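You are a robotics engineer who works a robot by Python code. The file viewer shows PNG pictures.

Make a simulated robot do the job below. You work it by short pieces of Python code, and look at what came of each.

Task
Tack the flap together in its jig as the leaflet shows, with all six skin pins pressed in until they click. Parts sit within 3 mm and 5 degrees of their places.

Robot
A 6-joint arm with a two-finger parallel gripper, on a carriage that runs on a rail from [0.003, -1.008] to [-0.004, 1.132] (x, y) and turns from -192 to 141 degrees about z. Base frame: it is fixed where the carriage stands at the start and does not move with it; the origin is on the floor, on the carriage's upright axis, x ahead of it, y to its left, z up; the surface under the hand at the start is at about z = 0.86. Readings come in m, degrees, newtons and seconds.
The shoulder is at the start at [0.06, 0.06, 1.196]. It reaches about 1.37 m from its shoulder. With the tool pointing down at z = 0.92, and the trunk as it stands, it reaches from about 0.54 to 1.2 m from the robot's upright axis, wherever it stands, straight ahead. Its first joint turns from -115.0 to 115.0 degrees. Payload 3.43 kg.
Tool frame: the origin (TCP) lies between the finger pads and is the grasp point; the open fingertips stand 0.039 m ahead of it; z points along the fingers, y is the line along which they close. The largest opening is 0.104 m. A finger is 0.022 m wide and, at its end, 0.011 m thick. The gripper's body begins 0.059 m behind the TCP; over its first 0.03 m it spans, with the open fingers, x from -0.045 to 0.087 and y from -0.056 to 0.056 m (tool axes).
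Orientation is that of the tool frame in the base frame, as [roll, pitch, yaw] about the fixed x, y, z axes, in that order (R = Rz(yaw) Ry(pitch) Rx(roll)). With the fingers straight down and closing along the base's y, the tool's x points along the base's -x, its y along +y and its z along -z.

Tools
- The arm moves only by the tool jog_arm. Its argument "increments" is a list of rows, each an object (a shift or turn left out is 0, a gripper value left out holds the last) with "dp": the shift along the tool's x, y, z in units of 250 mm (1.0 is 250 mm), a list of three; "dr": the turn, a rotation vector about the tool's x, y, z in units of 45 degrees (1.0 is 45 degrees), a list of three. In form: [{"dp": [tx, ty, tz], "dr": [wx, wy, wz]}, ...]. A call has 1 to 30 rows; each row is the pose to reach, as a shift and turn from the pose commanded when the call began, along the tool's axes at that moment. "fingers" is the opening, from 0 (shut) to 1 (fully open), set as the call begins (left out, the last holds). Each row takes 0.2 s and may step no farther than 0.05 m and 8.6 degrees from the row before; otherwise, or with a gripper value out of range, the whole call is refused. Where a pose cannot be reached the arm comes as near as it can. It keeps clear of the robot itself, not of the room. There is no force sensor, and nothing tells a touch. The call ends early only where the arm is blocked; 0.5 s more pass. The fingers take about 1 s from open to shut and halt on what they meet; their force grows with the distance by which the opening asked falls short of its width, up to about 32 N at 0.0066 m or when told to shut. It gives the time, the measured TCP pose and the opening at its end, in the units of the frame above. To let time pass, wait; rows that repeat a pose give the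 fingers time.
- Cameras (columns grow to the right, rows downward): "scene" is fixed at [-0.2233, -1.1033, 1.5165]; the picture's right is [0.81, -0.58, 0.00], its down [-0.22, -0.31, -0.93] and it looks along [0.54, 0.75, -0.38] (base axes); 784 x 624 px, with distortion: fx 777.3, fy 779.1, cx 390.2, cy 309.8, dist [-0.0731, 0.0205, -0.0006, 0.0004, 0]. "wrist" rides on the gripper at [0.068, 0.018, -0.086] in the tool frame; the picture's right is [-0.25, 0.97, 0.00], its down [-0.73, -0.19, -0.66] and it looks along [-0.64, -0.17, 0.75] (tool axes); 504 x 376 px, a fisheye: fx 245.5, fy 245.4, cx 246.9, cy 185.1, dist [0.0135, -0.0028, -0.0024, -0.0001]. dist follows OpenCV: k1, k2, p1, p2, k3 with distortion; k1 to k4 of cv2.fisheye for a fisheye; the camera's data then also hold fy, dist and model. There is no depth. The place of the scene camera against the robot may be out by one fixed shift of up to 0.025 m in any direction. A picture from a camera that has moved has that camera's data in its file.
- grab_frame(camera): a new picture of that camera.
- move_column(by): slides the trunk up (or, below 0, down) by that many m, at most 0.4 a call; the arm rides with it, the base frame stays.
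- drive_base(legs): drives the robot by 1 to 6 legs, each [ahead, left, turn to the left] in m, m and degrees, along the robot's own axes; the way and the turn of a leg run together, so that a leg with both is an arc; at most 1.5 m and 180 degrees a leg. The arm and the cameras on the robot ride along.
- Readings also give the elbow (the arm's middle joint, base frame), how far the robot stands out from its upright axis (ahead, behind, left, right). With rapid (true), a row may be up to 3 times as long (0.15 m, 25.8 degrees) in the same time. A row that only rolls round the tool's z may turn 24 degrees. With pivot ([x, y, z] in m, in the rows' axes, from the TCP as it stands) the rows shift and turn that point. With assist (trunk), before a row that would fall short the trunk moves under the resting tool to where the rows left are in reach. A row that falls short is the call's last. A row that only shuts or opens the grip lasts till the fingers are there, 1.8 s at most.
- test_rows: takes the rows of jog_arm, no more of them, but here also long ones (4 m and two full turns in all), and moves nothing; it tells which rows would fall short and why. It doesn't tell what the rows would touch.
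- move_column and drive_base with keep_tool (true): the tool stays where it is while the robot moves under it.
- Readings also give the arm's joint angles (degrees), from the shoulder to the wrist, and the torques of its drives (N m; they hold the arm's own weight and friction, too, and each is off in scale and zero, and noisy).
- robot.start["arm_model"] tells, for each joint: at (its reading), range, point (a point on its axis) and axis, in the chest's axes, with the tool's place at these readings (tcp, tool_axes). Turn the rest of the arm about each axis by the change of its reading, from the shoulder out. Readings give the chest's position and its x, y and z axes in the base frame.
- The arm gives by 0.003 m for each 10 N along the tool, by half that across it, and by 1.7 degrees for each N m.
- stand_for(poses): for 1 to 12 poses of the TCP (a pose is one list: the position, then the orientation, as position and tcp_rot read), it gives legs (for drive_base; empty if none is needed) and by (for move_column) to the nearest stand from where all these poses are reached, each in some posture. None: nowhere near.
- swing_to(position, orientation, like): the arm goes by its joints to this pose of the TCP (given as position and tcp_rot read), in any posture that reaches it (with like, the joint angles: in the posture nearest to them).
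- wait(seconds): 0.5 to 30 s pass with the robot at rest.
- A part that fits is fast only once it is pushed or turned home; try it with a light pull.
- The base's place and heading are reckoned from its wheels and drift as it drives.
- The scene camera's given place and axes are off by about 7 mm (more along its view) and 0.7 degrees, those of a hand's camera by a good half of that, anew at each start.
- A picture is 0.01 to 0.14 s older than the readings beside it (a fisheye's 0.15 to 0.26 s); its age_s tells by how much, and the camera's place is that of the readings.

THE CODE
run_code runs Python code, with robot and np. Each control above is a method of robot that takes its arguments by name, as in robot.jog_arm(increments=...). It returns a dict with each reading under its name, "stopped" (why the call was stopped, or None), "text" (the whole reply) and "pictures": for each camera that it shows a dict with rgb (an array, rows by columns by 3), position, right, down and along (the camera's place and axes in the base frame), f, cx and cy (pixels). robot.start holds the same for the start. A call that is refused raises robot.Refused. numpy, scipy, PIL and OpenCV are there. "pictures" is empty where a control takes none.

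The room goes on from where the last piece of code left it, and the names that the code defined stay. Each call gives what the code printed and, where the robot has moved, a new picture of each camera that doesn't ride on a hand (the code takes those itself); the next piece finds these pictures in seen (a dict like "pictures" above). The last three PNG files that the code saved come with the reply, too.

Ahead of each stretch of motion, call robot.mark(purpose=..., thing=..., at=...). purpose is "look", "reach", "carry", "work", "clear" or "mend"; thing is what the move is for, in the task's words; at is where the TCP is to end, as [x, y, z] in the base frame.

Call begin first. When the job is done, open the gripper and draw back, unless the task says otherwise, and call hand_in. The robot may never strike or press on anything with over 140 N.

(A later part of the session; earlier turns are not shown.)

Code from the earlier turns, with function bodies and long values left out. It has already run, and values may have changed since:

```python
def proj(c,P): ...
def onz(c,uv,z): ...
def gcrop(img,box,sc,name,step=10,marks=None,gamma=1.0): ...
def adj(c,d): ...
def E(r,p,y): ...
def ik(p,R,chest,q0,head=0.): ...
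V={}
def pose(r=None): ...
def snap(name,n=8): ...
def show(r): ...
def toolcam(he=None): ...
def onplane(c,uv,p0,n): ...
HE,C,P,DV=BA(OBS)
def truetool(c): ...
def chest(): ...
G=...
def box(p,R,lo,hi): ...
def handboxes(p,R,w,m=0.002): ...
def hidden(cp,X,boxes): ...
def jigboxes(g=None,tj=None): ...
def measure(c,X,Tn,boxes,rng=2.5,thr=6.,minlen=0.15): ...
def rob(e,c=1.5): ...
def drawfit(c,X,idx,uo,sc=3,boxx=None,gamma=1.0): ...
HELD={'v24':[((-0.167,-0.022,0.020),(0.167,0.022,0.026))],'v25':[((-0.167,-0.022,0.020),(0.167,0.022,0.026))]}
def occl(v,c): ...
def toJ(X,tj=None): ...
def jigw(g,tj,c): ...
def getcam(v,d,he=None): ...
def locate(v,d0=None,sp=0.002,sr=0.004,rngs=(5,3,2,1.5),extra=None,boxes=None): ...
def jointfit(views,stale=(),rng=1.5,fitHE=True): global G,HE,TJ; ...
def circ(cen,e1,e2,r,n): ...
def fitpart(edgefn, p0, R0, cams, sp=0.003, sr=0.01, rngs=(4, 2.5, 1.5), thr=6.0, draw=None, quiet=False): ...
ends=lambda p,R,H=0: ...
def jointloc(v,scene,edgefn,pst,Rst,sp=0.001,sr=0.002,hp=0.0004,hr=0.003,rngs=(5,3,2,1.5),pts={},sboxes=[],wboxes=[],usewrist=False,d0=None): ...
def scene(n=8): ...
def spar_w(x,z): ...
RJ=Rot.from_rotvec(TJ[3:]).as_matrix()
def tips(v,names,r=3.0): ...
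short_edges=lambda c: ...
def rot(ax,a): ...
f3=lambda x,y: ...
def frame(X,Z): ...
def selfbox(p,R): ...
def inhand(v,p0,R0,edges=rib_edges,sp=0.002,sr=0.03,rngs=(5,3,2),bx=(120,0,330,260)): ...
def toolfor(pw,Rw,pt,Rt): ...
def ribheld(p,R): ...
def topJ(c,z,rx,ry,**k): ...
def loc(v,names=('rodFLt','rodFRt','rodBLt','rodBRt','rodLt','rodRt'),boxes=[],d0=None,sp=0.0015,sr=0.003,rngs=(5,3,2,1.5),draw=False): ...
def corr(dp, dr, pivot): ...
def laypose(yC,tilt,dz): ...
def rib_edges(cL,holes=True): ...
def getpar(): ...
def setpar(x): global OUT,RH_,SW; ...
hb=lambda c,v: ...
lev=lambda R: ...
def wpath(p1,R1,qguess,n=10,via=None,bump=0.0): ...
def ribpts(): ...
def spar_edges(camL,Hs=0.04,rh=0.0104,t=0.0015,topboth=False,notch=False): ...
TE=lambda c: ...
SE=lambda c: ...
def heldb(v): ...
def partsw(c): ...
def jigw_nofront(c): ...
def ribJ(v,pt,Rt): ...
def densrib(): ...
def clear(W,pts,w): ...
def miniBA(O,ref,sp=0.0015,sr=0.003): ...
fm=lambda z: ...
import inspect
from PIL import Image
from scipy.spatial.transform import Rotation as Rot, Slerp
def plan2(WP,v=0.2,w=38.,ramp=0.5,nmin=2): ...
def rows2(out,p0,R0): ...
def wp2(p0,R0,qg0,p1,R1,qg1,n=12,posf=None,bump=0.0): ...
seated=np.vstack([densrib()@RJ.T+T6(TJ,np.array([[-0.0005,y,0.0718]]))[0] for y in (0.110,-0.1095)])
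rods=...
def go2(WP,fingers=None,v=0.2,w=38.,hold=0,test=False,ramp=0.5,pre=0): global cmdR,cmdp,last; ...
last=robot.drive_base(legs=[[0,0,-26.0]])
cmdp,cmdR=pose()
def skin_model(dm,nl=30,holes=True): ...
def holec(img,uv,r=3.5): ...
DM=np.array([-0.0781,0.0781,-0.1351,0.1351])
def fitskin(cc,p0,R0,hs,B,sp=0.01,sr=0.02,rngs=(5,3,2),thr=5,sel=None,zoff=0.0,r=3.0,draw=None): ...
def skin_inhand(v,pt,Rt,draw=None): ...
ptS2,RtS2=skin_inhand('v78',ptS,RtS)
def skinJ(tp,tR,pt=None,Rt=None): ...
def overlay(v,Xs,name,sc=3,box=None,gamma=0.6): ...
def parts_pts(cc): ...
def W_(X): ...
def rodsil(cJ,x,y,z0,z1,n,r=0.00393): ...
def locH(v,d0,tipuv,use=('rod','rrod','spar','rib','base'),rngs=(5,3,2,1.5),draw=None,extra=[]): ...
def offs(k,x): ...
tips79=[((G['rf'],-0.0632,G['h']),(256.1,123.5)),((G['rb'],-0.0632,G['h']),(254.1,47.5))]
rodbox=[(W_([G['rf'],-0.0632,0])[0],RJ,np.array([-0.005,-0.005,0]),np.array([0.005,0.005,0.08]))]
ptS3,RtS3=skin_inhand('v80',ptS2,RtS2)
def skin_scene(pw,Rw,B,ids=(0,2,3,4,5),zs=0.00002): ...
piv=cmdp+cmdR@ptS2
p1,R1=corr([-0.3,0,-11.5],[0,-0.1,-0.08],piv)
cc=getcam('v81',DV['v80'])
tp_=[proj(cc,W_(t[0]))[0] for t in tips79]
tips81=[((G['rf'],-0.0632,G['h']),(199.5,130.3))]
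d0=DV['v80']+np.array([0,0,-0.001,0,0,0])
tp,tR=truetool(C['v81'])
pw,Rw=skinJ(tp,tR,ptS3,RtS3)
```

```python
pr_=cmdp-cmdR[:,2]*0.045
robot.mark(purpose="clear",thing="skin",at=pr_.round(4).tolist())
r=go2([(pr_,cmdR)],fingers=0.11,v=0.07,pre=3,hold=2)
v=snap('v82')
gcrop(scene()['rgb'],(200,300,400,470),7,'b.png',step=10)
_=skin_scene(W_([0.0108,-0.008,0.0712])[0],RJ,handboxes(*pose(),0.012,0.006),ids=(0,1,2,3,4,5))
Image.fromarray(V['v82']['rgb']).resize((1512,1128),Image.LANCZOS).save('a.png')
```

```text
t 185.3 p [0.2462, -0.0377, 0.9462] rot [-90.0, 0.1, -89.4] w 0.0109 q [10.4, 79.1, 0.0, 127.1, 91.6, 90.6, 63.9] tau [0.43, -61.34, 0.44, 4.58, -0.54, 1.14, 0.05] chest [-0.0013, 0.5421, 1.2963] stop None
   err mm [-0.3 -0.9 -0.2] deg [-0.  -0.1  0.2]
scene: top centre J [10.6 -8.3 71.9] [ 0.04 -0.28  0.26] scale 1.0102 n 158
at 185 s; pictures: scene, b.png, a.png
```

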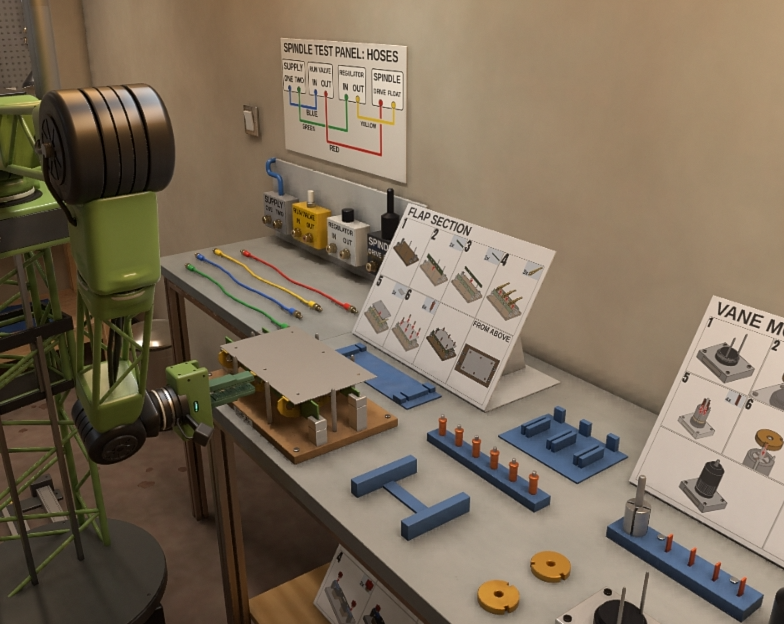

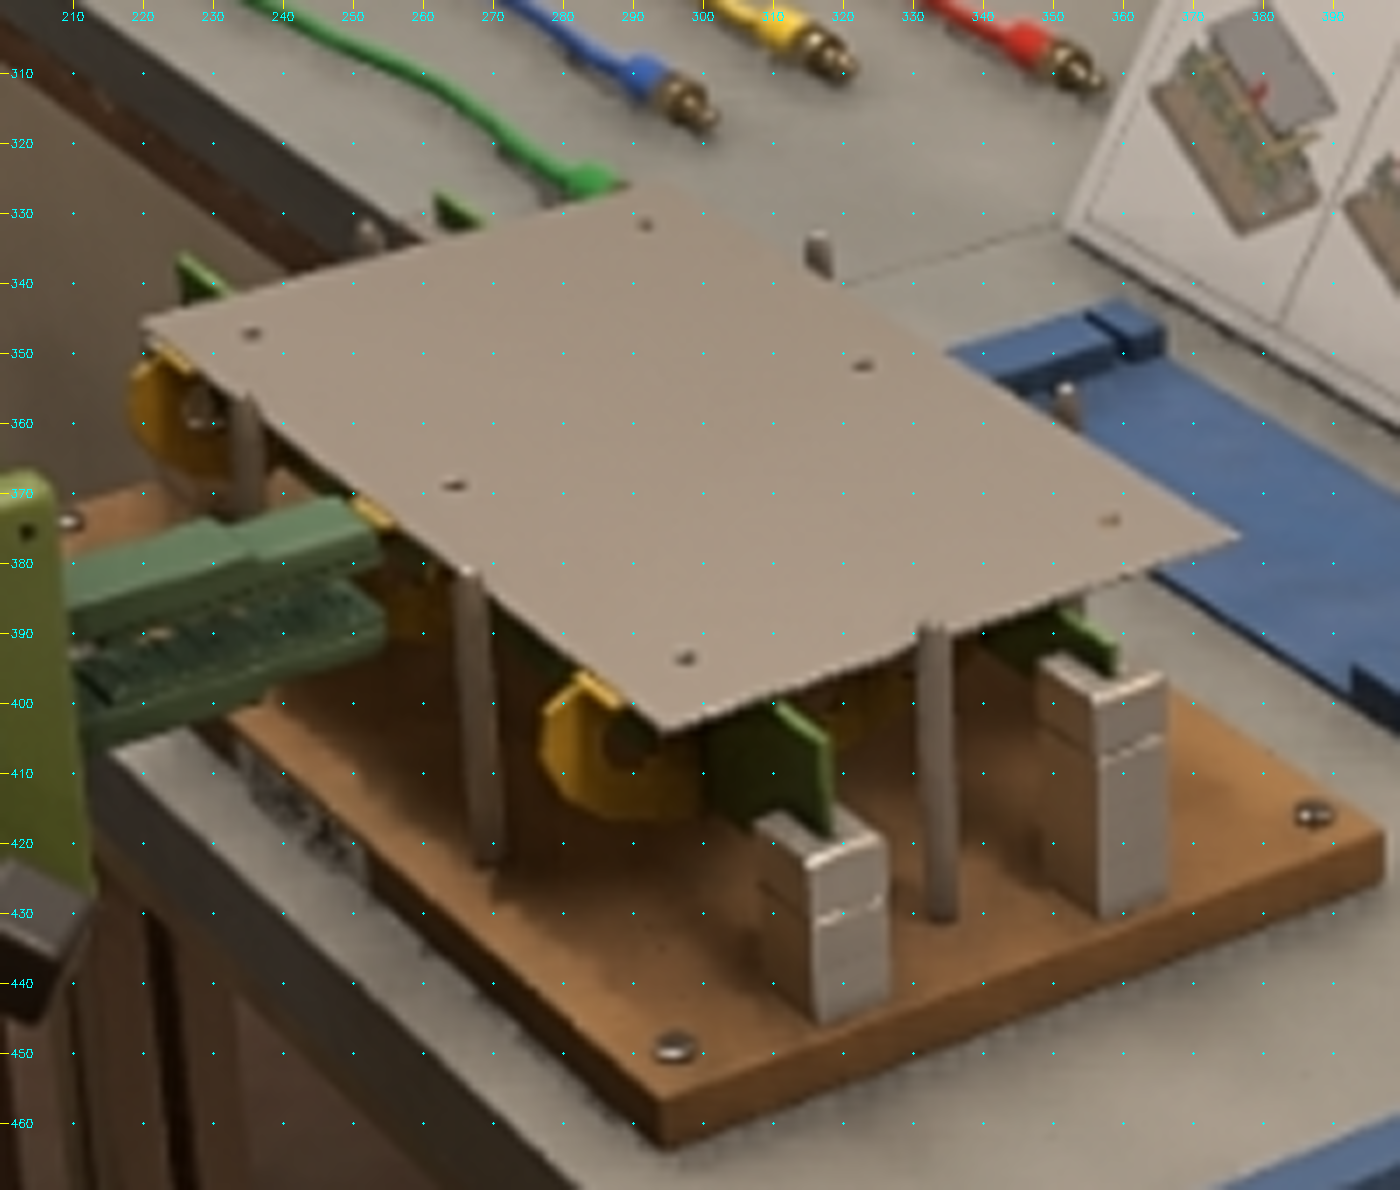

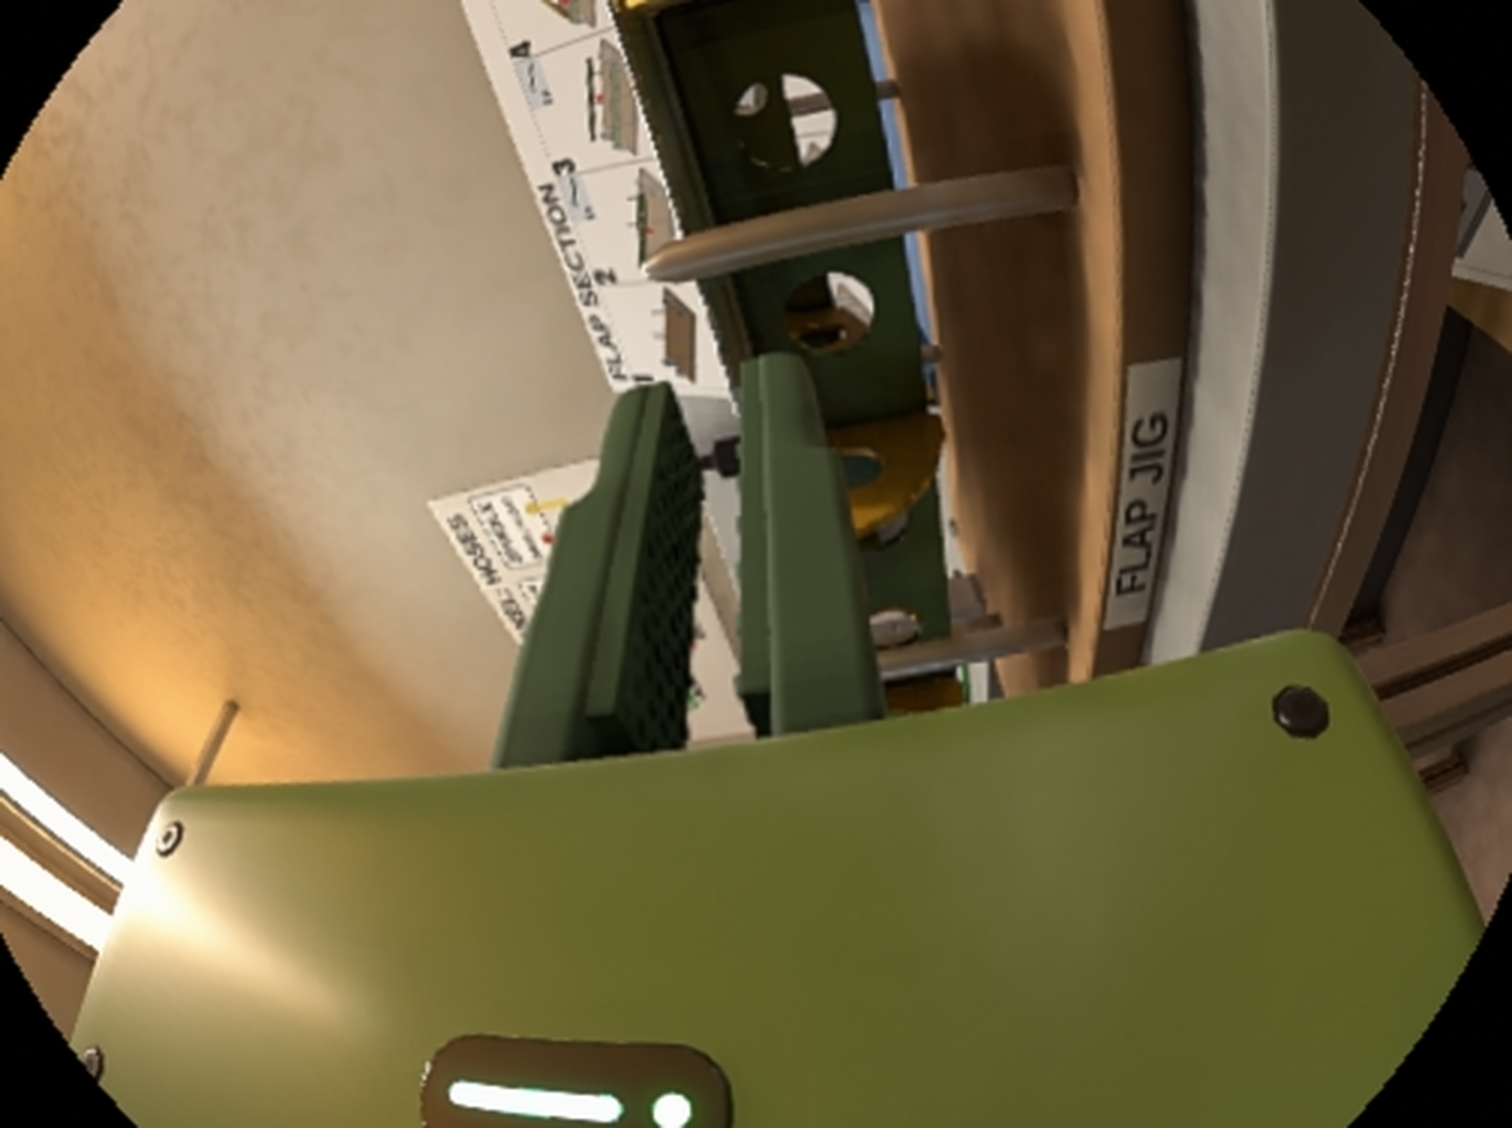

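```python
ch,hd=chest(); DT=21.3
RP=E(180,0,90)
pin1=np.array([0.4945,-0.262,0.968])
Rz=rot('z',-DT); pPre=ch+Rz@(pin1-ch); RPre=Rz@RP
print(pPre,ik(pPre,RPre,ch,np.array([3,60,0,95,0,25,30.]),hd))
p0=cmdp.copy()
def posf(t): return p0+(pPre-p0)*np.array([1-(1-t)**2,t,t])+np.array([0,0,0.025*np.sin(np.pi*t)])
W5=wp2(cmdp,cmdR,last['joint angles'],pPre,RPre,[3,60,0,95,0,25,30],n=20,posf=posf)
skinpts=W_(skin_model(DM,30)[0]+[0.0106,-0.008,0.072])
jigpts=np.vstack([skinpts,rods,seated,W_([[x,y,0.07] for x in (-0.0385,0.0385) for y in (-0.167,0.167)]),np.array([[0.246,y,0.86] for y in np.arange(-0.5,0.1,0.02)])])
print(clear(W5,jigpts,0.026))
print([round(float(np.linalg.norm(jigpts-(p+R@np.array([0.075,0.02,-0.09])),axis=1).min()),3) for p,R in W5])
o=go2(W5,v=0.2,w=41,test=True)
```

```text
[ 0.1685 -0.3872  0.968 ] (array([ 2.5, 62.7,  0. , 90.3, -0. , 27. , 31.5]), 0.0)
[23, 29, 37, 41, 48, 58, 69, 81, 91, 98, 101, 104, 105, 106, 107, 105, 103, 101, 99, 96]
[0.122, 0.134, 0.145, 0.155, 0.167, 0.179, 0.189, 0.199, 0.207, 0.213, 0.217, 0.219, 0.22, 0.22, 0.22, 0.219, 0.218, 0.215, 0.208, 0.201]
rows 23
every row is in reach
at 185 s; pictures: scene
```

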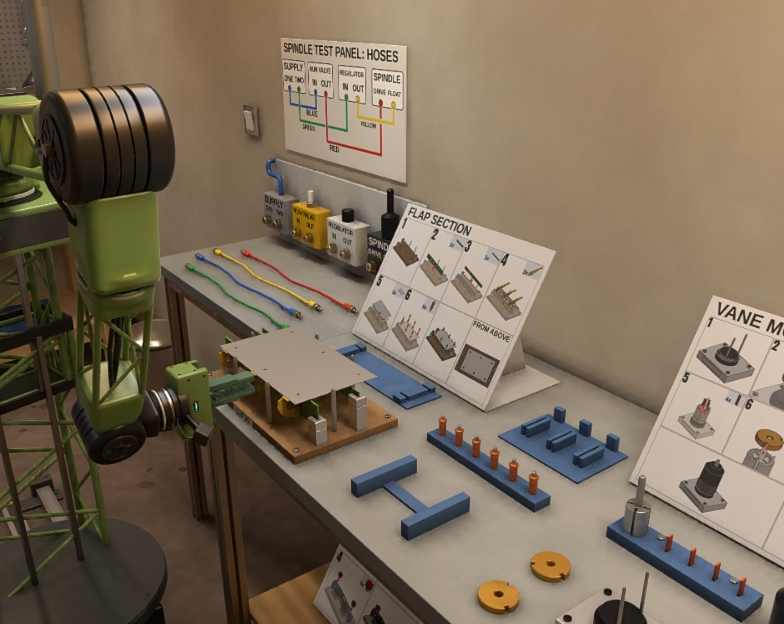

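```python
robot.mark(purpose="reach",thing="first skin pin",at=[0.4945,-0.262,0.906])
r=go2(W5,fingers=0.27,v=0.2,w=41)
last=robot.drive_base(legs=[[0,0,DT]]); show(last); print(last['stopped'])
cmdp,cmdR=pose()
v=snap('v83'); C['v83']=getcam('v83',np.zeros(6))
print(truetool(C['v83'])[0])
Image.fromarray(V['v83']['rgb']).resize((1512,1128),Image.LANCZOS).save('a.png')
```

```text
t 190.4 p [0.1683, -0.3874, 0.9692] rot [179.8, 0.1, 68.3] w 0.0278 q [2.6, 62.6, 0.0, 90.3, 0.4, 27.0, 31.4] tau [0.75, -70.54, 0.4, -8.9, -0.05, -0.07, -0.02] chest [-0.0012, 0.5421, 1.2963] stop None
   err mm [-0.2 -0.2  1.2] deg [-0.2 -0.1 -0.4]
t 191.8 p [0.4941, -0.2632, 0.97] rot [-180.0, 0.2, 89.5] w 0.0278 q [2.5, 62.6, 0.0, 90.2, 0.0, 27.0, 31.9] tau [6.17, -70.06, 0.08, -9.09, -0.01, -0.08, -0.09] chest [-0.001, 0.5425, 1.2963] stop None
None
[ 0.4953 -0.2638  0.9684]
at 192 s; pictures: scene, a.png
```

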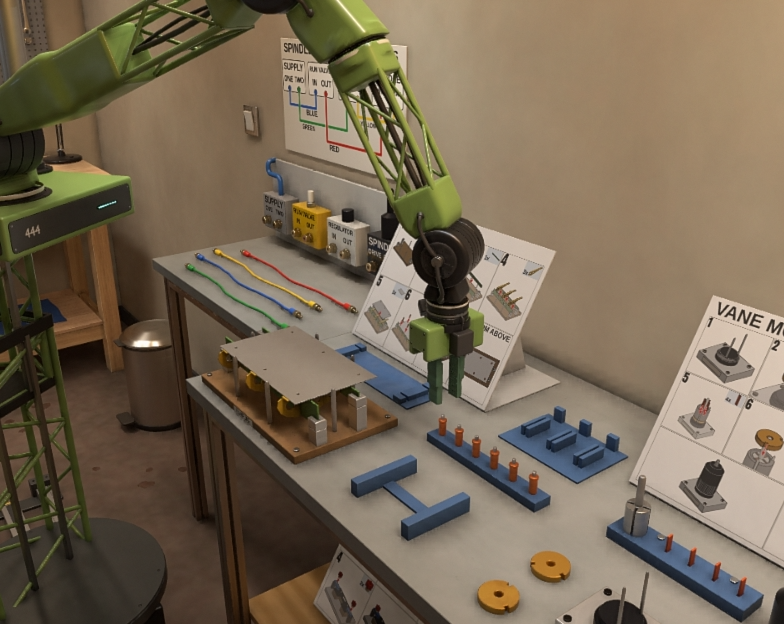

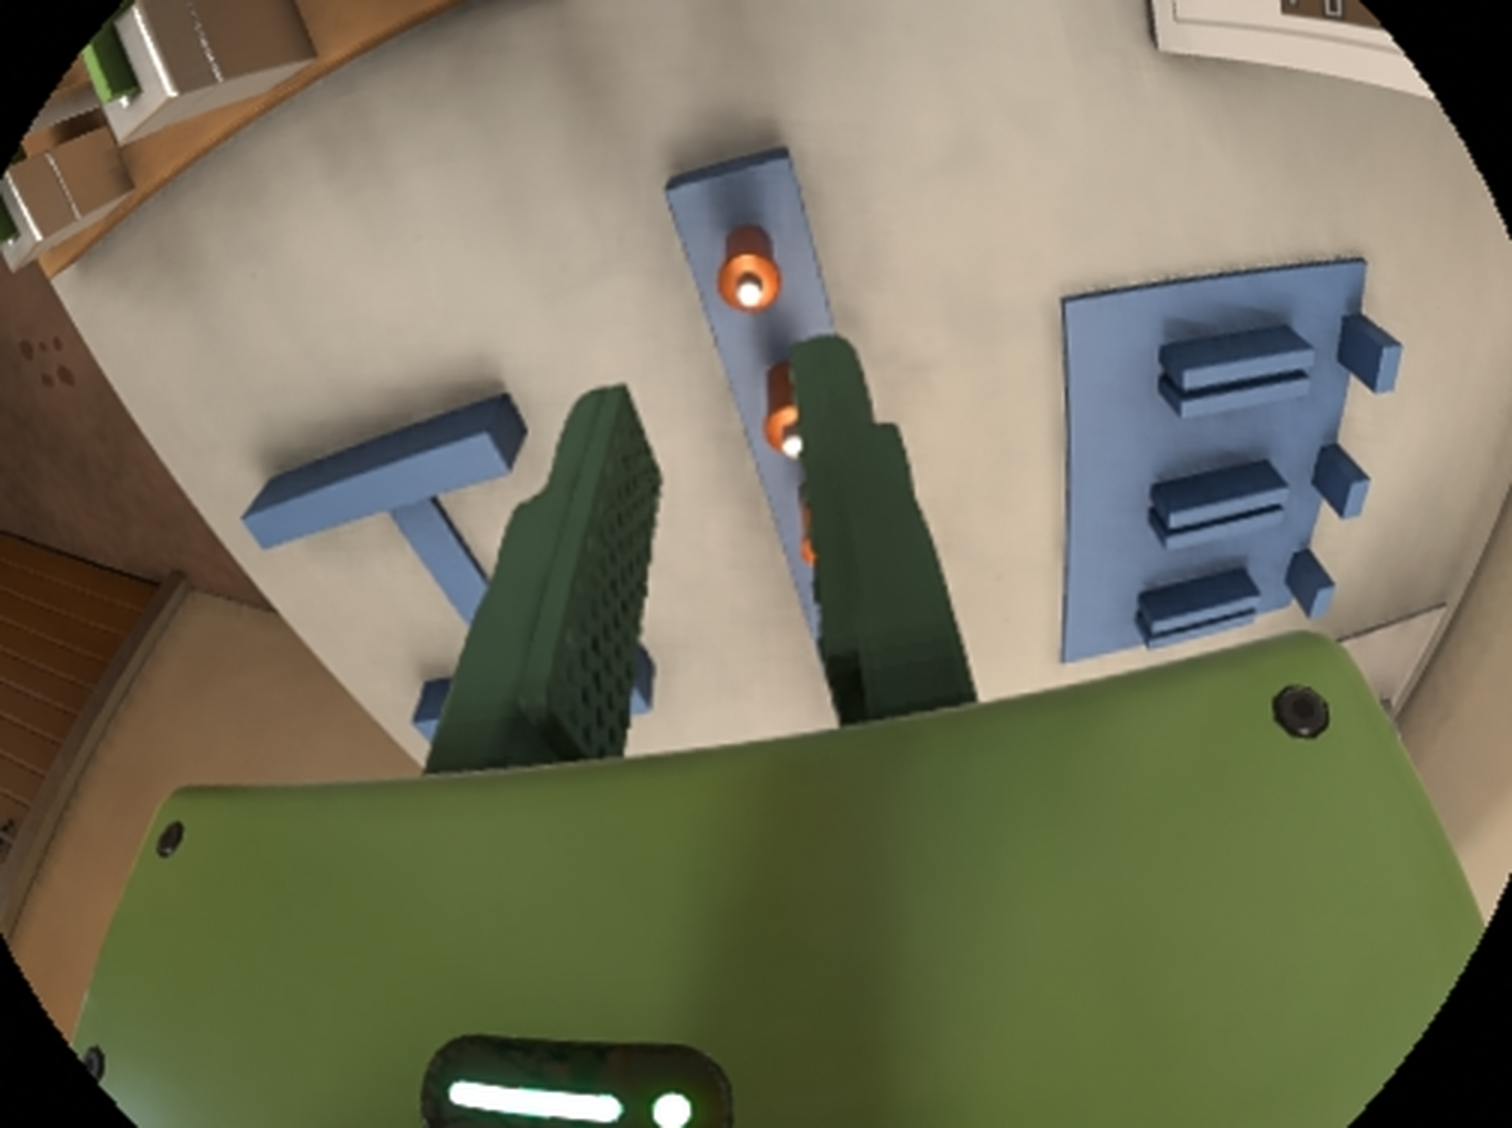

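```python
v=snap('v84'); c=C['v84']=getcam('v84',np.zeros(6))
print(V['v84']['tp'],truetool(c)[0],c['position'],V['v83']['position'] if 'position' in V['v83'] else '')
gcrop(V['v84']['rgb'],(215,40,290,160),10,'a.png',step=10,gamma=0.8)
# side view: heights and widths of a pin
c78=C['v78']
def onx(c,uv,x): return onplane(c,uv,np.array([x,0,0]),np.array([1.,0,0]))
print(onx(c78,[(232.8,33.2),(237.6,32),(240.3,31.3),(262,27),(239,26.5),(241.3,36.3),(250,24.6),(252,33.3),(235,30.8),(235.8,34.8),(264,27),(278,24)],0.4945).round(4))
```

```text
[ 0.4941 -0.2632  0.97  ] [ 0.4953 -0.2638  0.9684] [ 0.5149 -0.2005  1.0565] [ 0.5137 -0.1958  1.0548]
[[ 0.4945 -0.4199  0.9101]
 [ 0.4945 -0.4198  0.9043]
 [ 0.4945 -0.4198  0.9011]
 [ 0.4945 -0.419   0.8753]
 [ 0.4945 -0.426   0.901 ]
 [ 0.4945 -0.4135  0.9015]
 [ 0.4945 -0.4251  0.8881]
 [ 0.4945 -0.4141  0.8885]
 [ 0.4945 -0.4221  0.9068]
 [ 0.4945 -0.417   0.9072]
 [ 0.4945 -0.4184  0.873 ]
 [ 0.4945 -0.4187  0.8562]]
at 192 s; pictures: a.png
```

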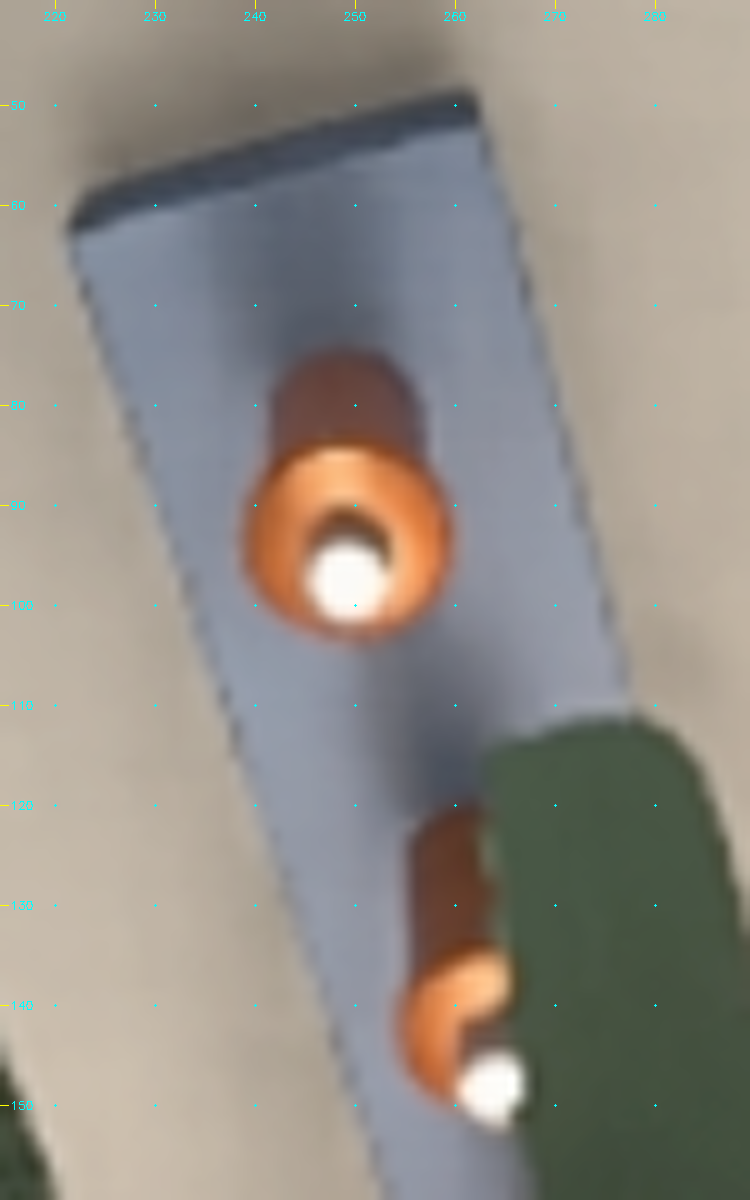

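```python
for dz in (-0.003,0,0.003):
    b=onz(c,[(249.3,97.7),(263.6,148.2)],0.910+dz); fl=onz(c,[(249.3,93.5)],0.9025+dz); bs=onz(c,[(249.0,81.3)],0.875+dz)
    print(dz,b.round(4).tolist(),'pitch',np.linalg.norm(b[0]-b[1]).round(4),fl.round(4),bs.round(4))
    k=onz(c,[(221.3,63),(262.3,51.7)],0.875+dz); print('   rack end',k.round(4).tolist(),np.linalg.norm(k[0]-k[1]).round(4))
# row direction from older views
for k in ('v37','v45','v56','v28'):
    cc=C.get(k) or getcam(k,np.zeros(6))
    img=cc['rgb']; P=np.array([[0.494+0.0005*i,-0.262-0.04*i,0.909] for i in range(6)])
    print(k,proj(cc,P).round(0).tolist())
sN=dict(C['S']); sN['rgb']=scene()['rgb']
gcrop(sN['rgb'],(420,400,560,520),9,'a.png',step=10,marks=proj(sN,P))
```

```text
-0.003 [[0.5026, -0.2564, 0.907], [0.5029, -0.2966, 0.907]] pitch 0.0402 [[ 0.5027 -0.2563  0.8995]] [[ 0.5029 -0.2562  0.872 ]]
   rack end [[0.4869, -0.2365, 0.872], [0.5181, -0.2359, 0.872]] 0.0313
0 [[0.5028, -0.2553, 0.91], [0.5032, -0.2947, 0.91]] pitch 0.0394 [[ 0.503  -0.2552  0.9025]] [[ 0.5031 -0.2553  0.875 ]]
   rack end [[0.4873, -0.2359, 0.875], [0.5181, -0.2353, 0.875]] 0.0308
0.003 [[0.5031, -0.2542, 0.913], [0.5034, -0.2927, 0.913]] pitch 0.0386 [[ 0.5032 -0.2542  0.9055]] [[ 0.5033 -0.2544  0.878 ]]
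   rack end [[0.4878, -0.2353, 0.878], [0.518, -0.2347, 0.878]] 0.0303
v37 [[184.0, -11.0], [143.0, 24.0], [111.0, 58.0], [86.0, 89.0], [67.0, 116.0], [53.0, 138.0]]
v45 [[144.0, 80.0], [112.0, 15.0], [86.0, -46.0], [68.0, -93.0], [58.0, -127.0], [53.0, -149.0]]
v56 [[160.0, 229.0], [135.0, 232.0], [114.0, 235.0], [95.0, 237.0], [79.0, 239.0], [65.0, 241.0]]
v28 [[442.0, 84.0], [447.0, 112.0], [449.0, 136.0], [451.0, 157.0], [452.0, 175.0], [452.0, 190.0]]
at 192 s; pictures: a.png
```

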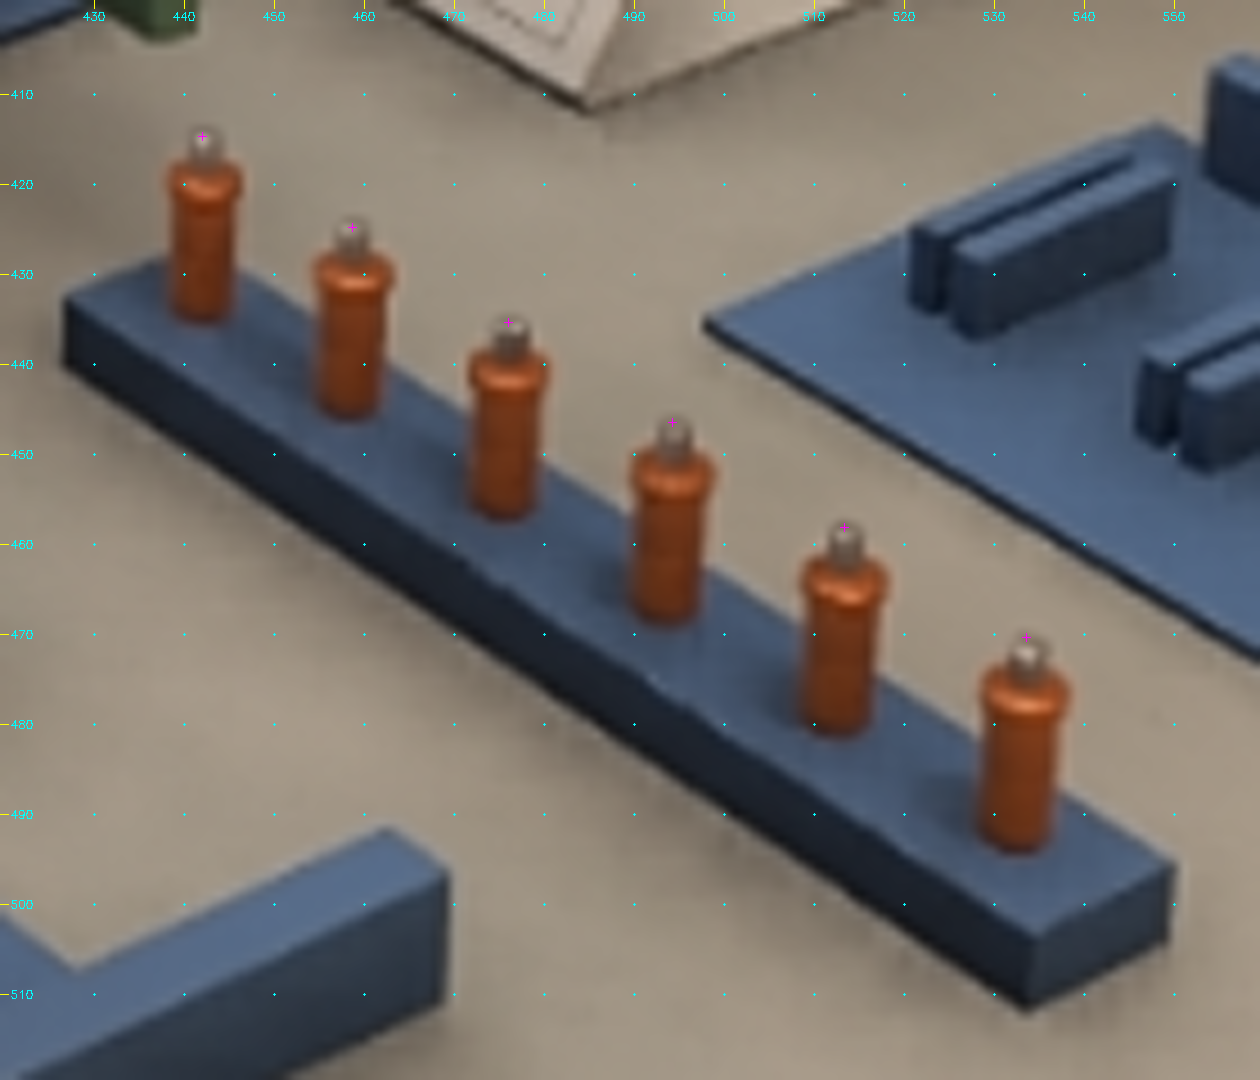

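```python
c=C['v84']
print('base corner',onz(c,[f3(50,276)],0.8724).round(4),W_([G['xa'],G['ya'],0]).round(4))
print('base edge',onz(c,[f3(440,5)],0.8724).round(4))
print('skin bar bottom corners',onz(c,[f3(507,394),f3(265,483)],0.86).round(4))
pR=onz(c,[f3(1062,298),f3(1366,260),f3(1063,662)],0.863); print('rib rack corners',pR.round(4))
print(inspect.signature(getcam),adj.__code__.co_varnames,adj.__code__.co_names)
sN=dict(C['S']); sN['rgb']=scene()['rgb']
tp,tR=truetool(c)
fp=np.array([[x,y,0.026] for x in (-0.011,0.011) for y in (-0.024,-0.0143,0.0135,0.0235)])
ax=np.array([0.0,0.541,0]); Rd=rot('z',-0.6)
gcrop(sN['rgb'],(410,350,480,420),14,'a.png',step=10,marks=proj(sN,(fp@tR.T+tp-ax)@Rd.T+ax))
```

```text
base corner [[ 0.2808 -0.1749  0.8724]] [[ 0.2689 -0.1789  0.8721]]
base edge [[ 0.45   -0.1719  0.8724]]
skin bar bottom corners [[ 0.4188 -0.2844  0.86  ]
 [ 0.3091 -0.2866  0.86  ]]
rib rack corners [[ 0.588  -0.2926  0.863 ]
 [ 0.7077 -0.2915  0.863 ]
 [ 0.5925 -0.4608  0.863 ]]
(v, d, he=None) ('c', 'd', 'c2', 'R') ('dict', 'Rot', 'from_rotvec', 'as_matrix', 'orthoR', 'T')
at 192 s; pictures: a.png
```

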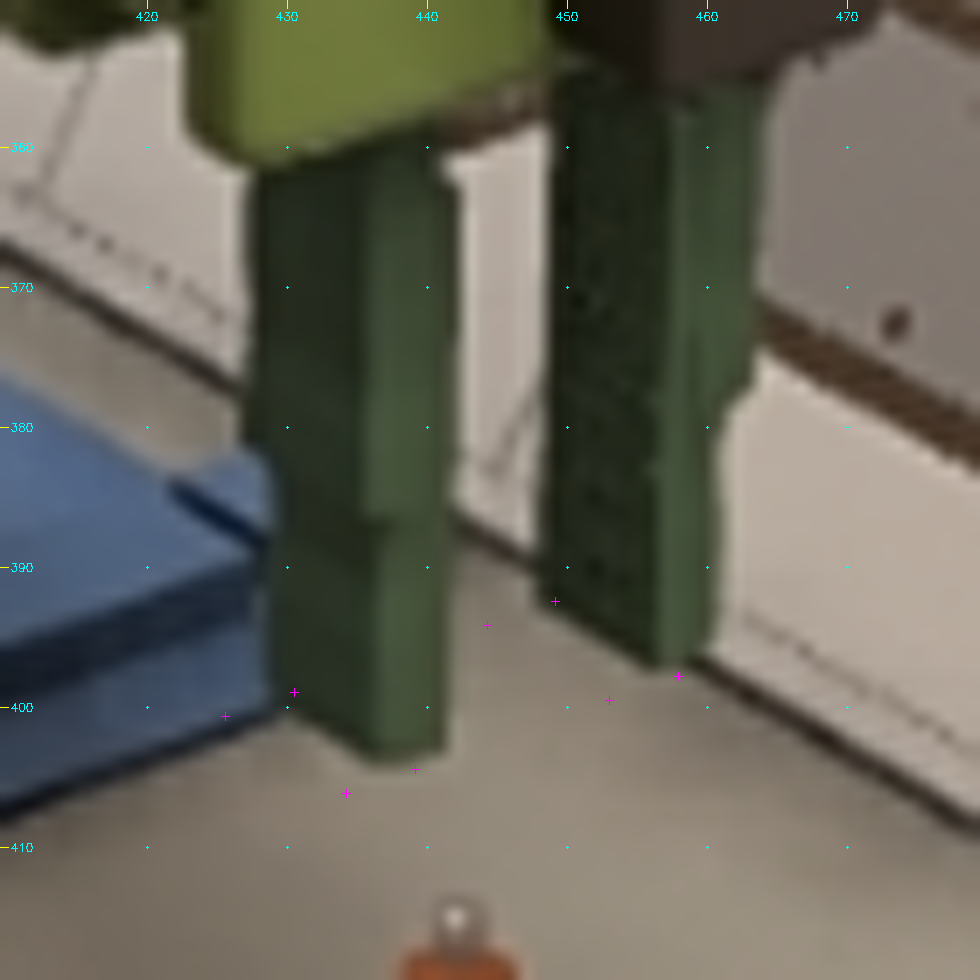

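```python
tp,tR=truetool(C['v84'])
PIN=[np.array([0.5027+0.0006*i,-0.2562-0.04*i,0.8725]) for i in range(6)]   # body bottoms, reading frame
dR=np.degrees(Rot.from_matrix(tR@E(180,0,90).T).as_rotvec()); print('tilt of true tool',dR)
tgt=PIN[0]+[0.0004,0,0.0298]
D=tgt-tp; print(D)
r=go2([(cmdp+[D[0],D[1],-0.028],cmdR),(cmdp+D,cmdR)],v=0.09,hold=3)
v=snap('v85'); c=C['v85']=getcam('v85',np.zeros(6)); print(truetool(c)[0]-tgt)
ct=dict(toolcam()); ct['rgb']=V['v85']['rgb']
gcrop(V['v85']['rgb'],(180,80,310,240),7,'a.png',step=10,gamma=0.8,marks=proj(ct,np.array([[0,-0.0004,z] for z in (0.0298,0.0025,-0.0052)])))
```

```text
tilt of true tool [-0.1376 -0.0456 -0.4471]
[ 0.0078  0.0076 -0.0661]
t 193.8 p [0.4989, -0.2551, 0.9286] rot [-178.8, 0.8, 89.1] w 0.0262 q [1.5, 65.7, 0.0, 89.2, -3.6, 25.4, 36.4] tau [-2.41, -22.16, -0.09, -0.24, 0.62, -2.5, -0.08] chest [-0.0036, 0.5457, 1.2966] stop None
   err mm [-3.   0.5 24.7] deg [-0.6  1.2 -0.4]
[-0.0019 -0.0003  0.0263]
at 194 s; pictures: scene, a.png
```

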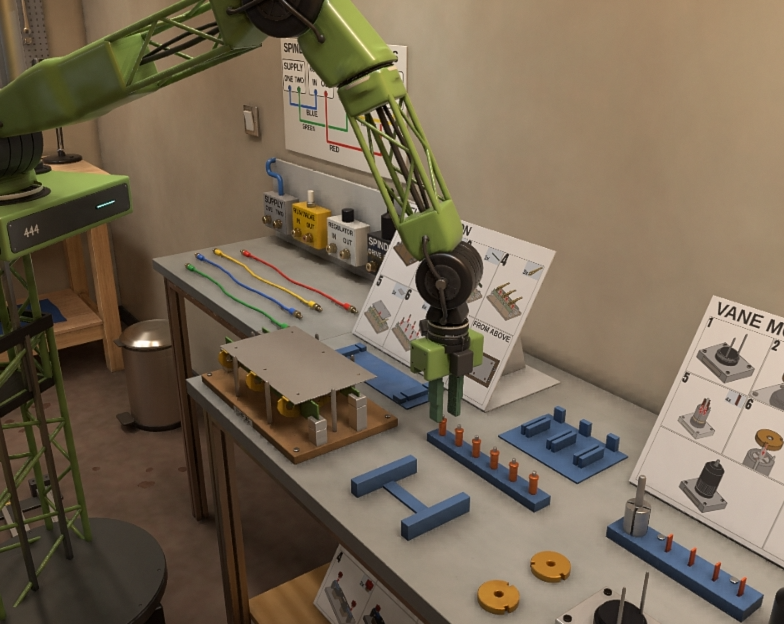

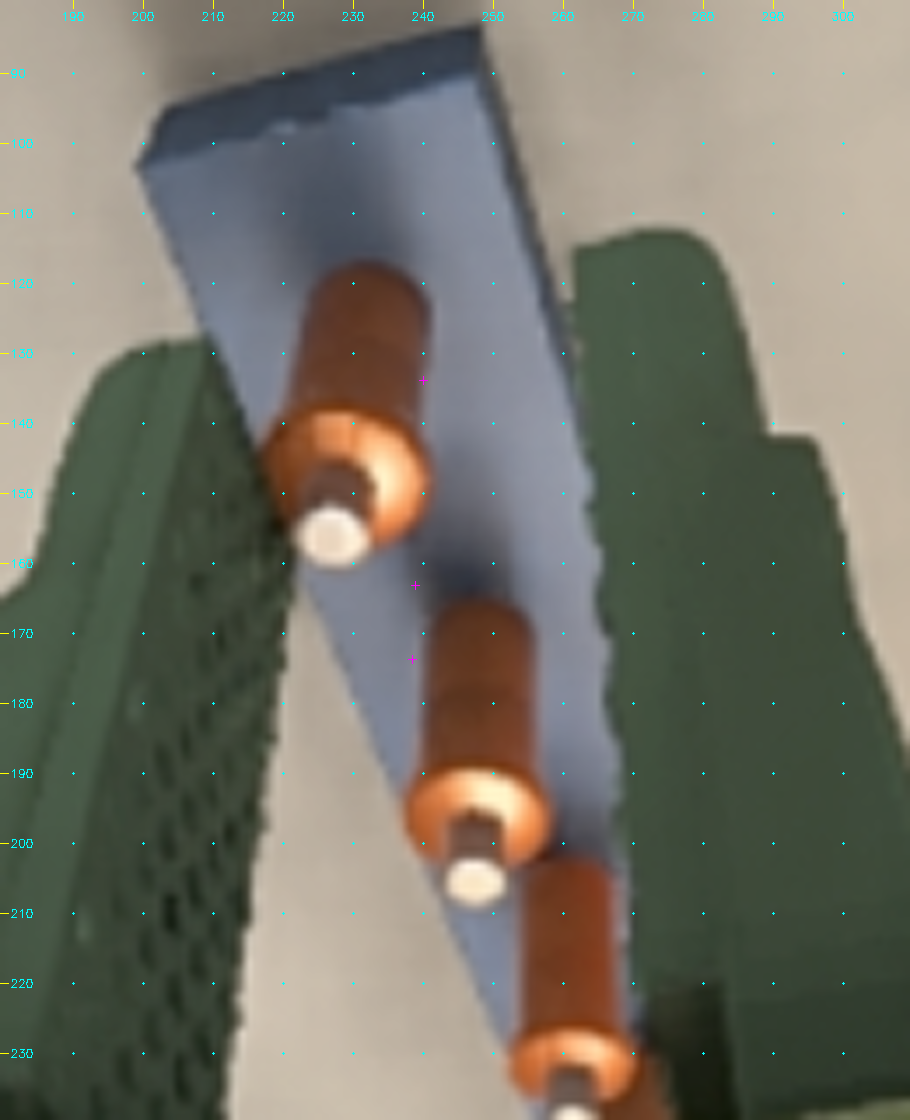

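```python
c=C['v85']; tp,tR=truetool(c)
for dz in (-0.003,0,0.003):
    b=onz(c,[(227,156),(247.3,205.3)],0.9085+dz); fl=onz(c,[(229,148.5),(247.8,196.3),(261.3,232)],0.901+dz); bs=onz(c,[(232.2,125)],0.8735+dz)
    print(dz,b.round(4).tolist(),'pitch',np.linalg.norm(b[0]-b[1]).round(4),fl.round(4).tolist(),bs.round(4))
print(onz(ct,[(229,148.5)],0.027))
print(np.abs(V['v83']['rgb'].astype(int)-V['v84']['rgb']).mean(), V['v84'].get('age_s'))
```

```text
-0.003 [[0.4907, -0.2649, 0.9055], [0.4914, -0.306, 0.9055]] pitch 0.041 [[0.4912, -0.2651, 0.898], [0.4918, -0.3052, 0.898], [0.492, -0.3466, 0.898]] [[ 0.4915 -0.2646  0.8705]]
0 [[0.4916, -0.2629, 0.9085], [0.4922, -0.3029, 0.9085]] pitch 0.0399 [[0.492, -0.2632, 0.901], [0.4926, -0.3023, 0.901], [0.4928, -0.3427, 0.901]] [[ 0.4921 -0.2631  0.8735]]
0.003 [[0.4925, -0.261, 0.9115], [0.4931, -0.2998, 0.9115]] pitch 0.0388 [[0.4929, -0.2614, 0.904], [0.4934, -0.2994, 0.904], [0.4936, -0.3388, 0.904]] [[ 0.4928 -0.2616  0.8765]]
[[-0.0059 -0.0083  0.027 ]]
4.364468999774851 0.169
at 194 s; pictures: none, as the robot has not moved
```

```python
robot.mark(purpose="mend",thing="first skin pin",at=[0.493,-0.2625,0.934])
pa=cmdp+[0,0,0.027]; pb=np.array([0.4930,-0.2620,cmdp[2]+0.031])
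r=go2([(pa,cmdR),(pb,cmdR)],v=0.07,hold=3)
v=snap('v86'); c=C['v86']=getcam('v86',np.zeros(6)); print(truetool(c)[0])
ct=dict(toolcam()); ct['rgb']=V['v86']['rgb']
gcrop(V['v86']['rgb'],(180,70,310,230),7,'a.png',step=10,gamma=0.8,marks=proj(c,np.array([[0.4925,-0.263,z] for z in (0.8735,0.901,0.9085)])))
```

```text
t 195.7 p [0.4926, -0.2642, 0.9342] rot [179.8, 0.0, 89.6] w 0.0282 q [2.6, 65.0, 0.0, 89.7, 0.5, 25.2, 31.4] tau [0.62, -69.85, 0.36, -9.06, -0.01, -0.03, -0.03] chest [-0.0013, 0.5417, 1.2959] stop None
   err mm [-0.4 -2.2 -0.7] deg [ 0.2 -0.2  0.1]
[ 0.4924 -0.2631  0.9338]
at 196 s; pictures: scene, a.png
```

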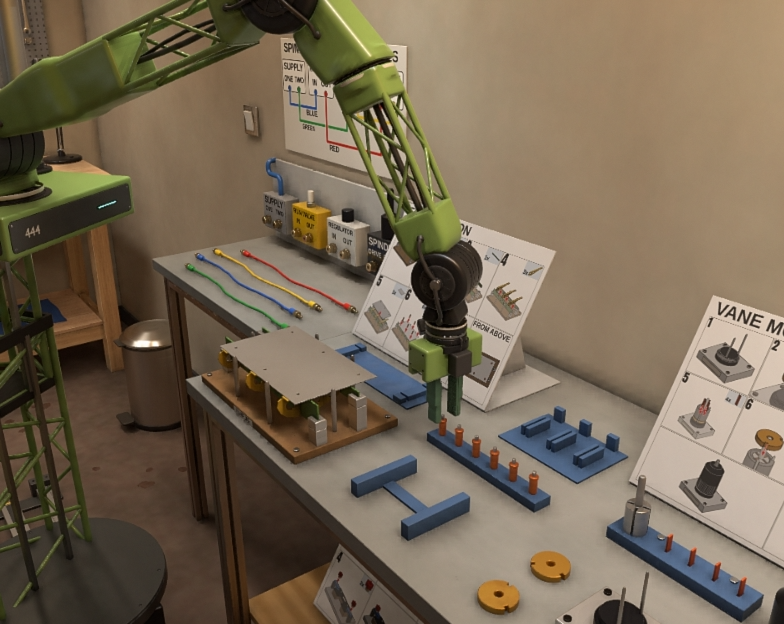

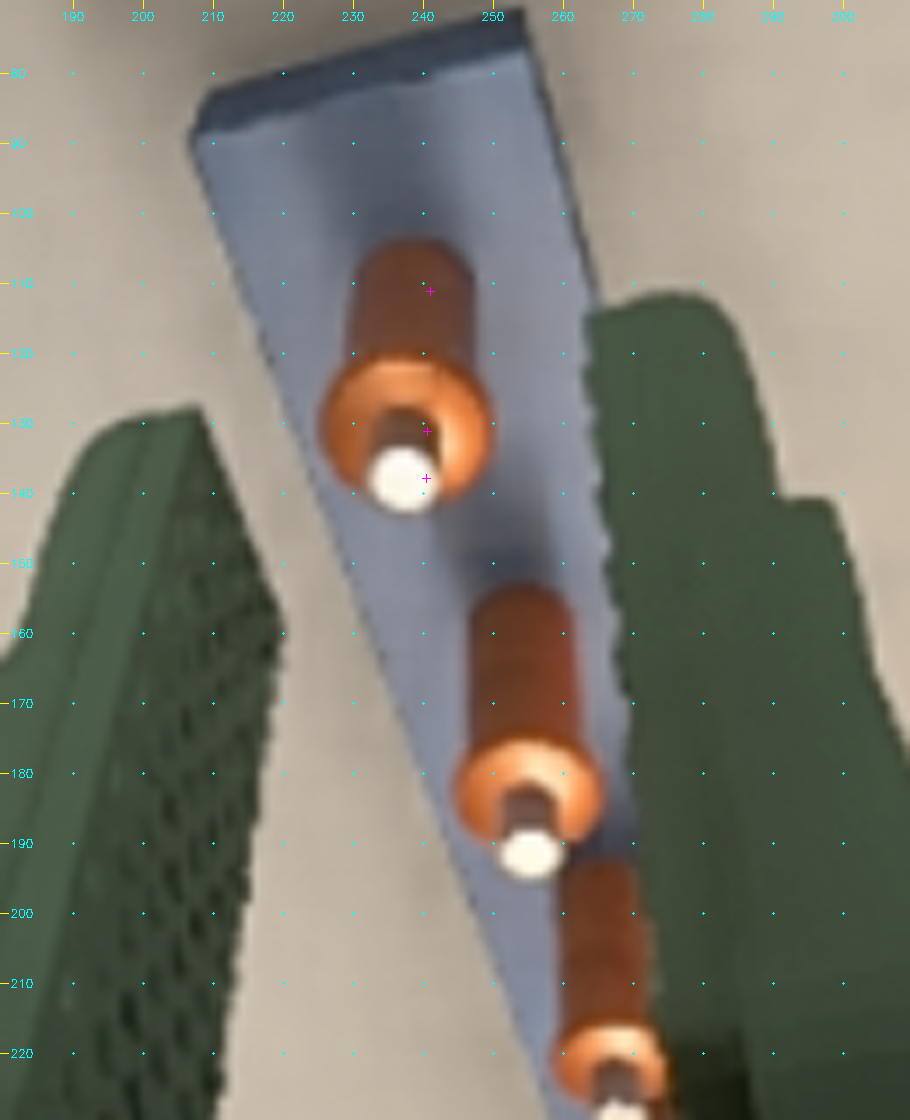

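```python
print(onz(c,[(237.3,138),(255.3,191.5)],0.9085).round(4),onz(c,[(237.6,131.3),(255,182.2)],0.901).round(4))
robot.mark(purpose="reach",thing="first skin pin",at=[0.4912,-0.2633,0.9033])
r=go2([(cmdp+[-0.0012,-0.0002,-0.008],cmdR),(cmdp+[-0.0012,-0.0002,-0.031],cmdR)],v=0.06,hold=1)
print(pose()[0]-cmdp)
assert abs((pose()[0]-cmdp)[2])<0.004
r=go2([(cmdp,cmdR)],fingers=0.0,hold=3)
v=snap('v87'); c=C['v87']=getcam('v87',np.zeros(6)); print(truetool(c)[0])
ct=dict(toolcam()); ct['rgb']=V['v87']['rgb']
gcrop(V['v87']['rgb'],(190,90,300,230),8,'a.png',step=10,gamma=0.7,marks=proj(ct,np.array([[0,-0.0004,z] for z in (0.0298,0.0025,-0.0052)])))
```

```text
[[ 0.4909 -0.2627  0.9085]
 [ 0.491  -0.3028  0.9085]] [[ 0.4909 -0.2627  0.901 ]
 [ 0.4914 -0.3015  0.901 ]]
t 197.2 p [0.4907, -0.2635, 0.902] rot [179.8, 0.0, 89.6] w 0.0282 q [2.6, 67.2, 0.0, 88.9, 0.5, 23.8, 31.3] tau [1.01, -71.95, 0.28, -8.18, -0.06, -0.13, -0.05] chest [-0.0013, 0.5416, 1.2959] stop None
   err mm [-1.1 -1.3 -1.9] deg [ 0.2 -0.2  0.1]
[-0.0011 -0.0013 -0.0019]
t 198.8 p [0.4906, -0.2635, 0.9017] rot [179.8, 0.0, 89.6] w 0.0117 q [2.6, 67.3, 0.0, 88.9, 0.5, 23.8, 31.3] tau [0.33, -70.99, 0.33, -8.55, 0.03, -0.05, -0.06] chest [-0.0013, 0.5417, 1.2959] stop None
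   err mm [-1.2 -1.3 -2.2] deg [ 0.2 -0.2  0.1]
[ 0.4915 -0.2634  0.903 ]
at 199 s; pictures: scene, a.png
```

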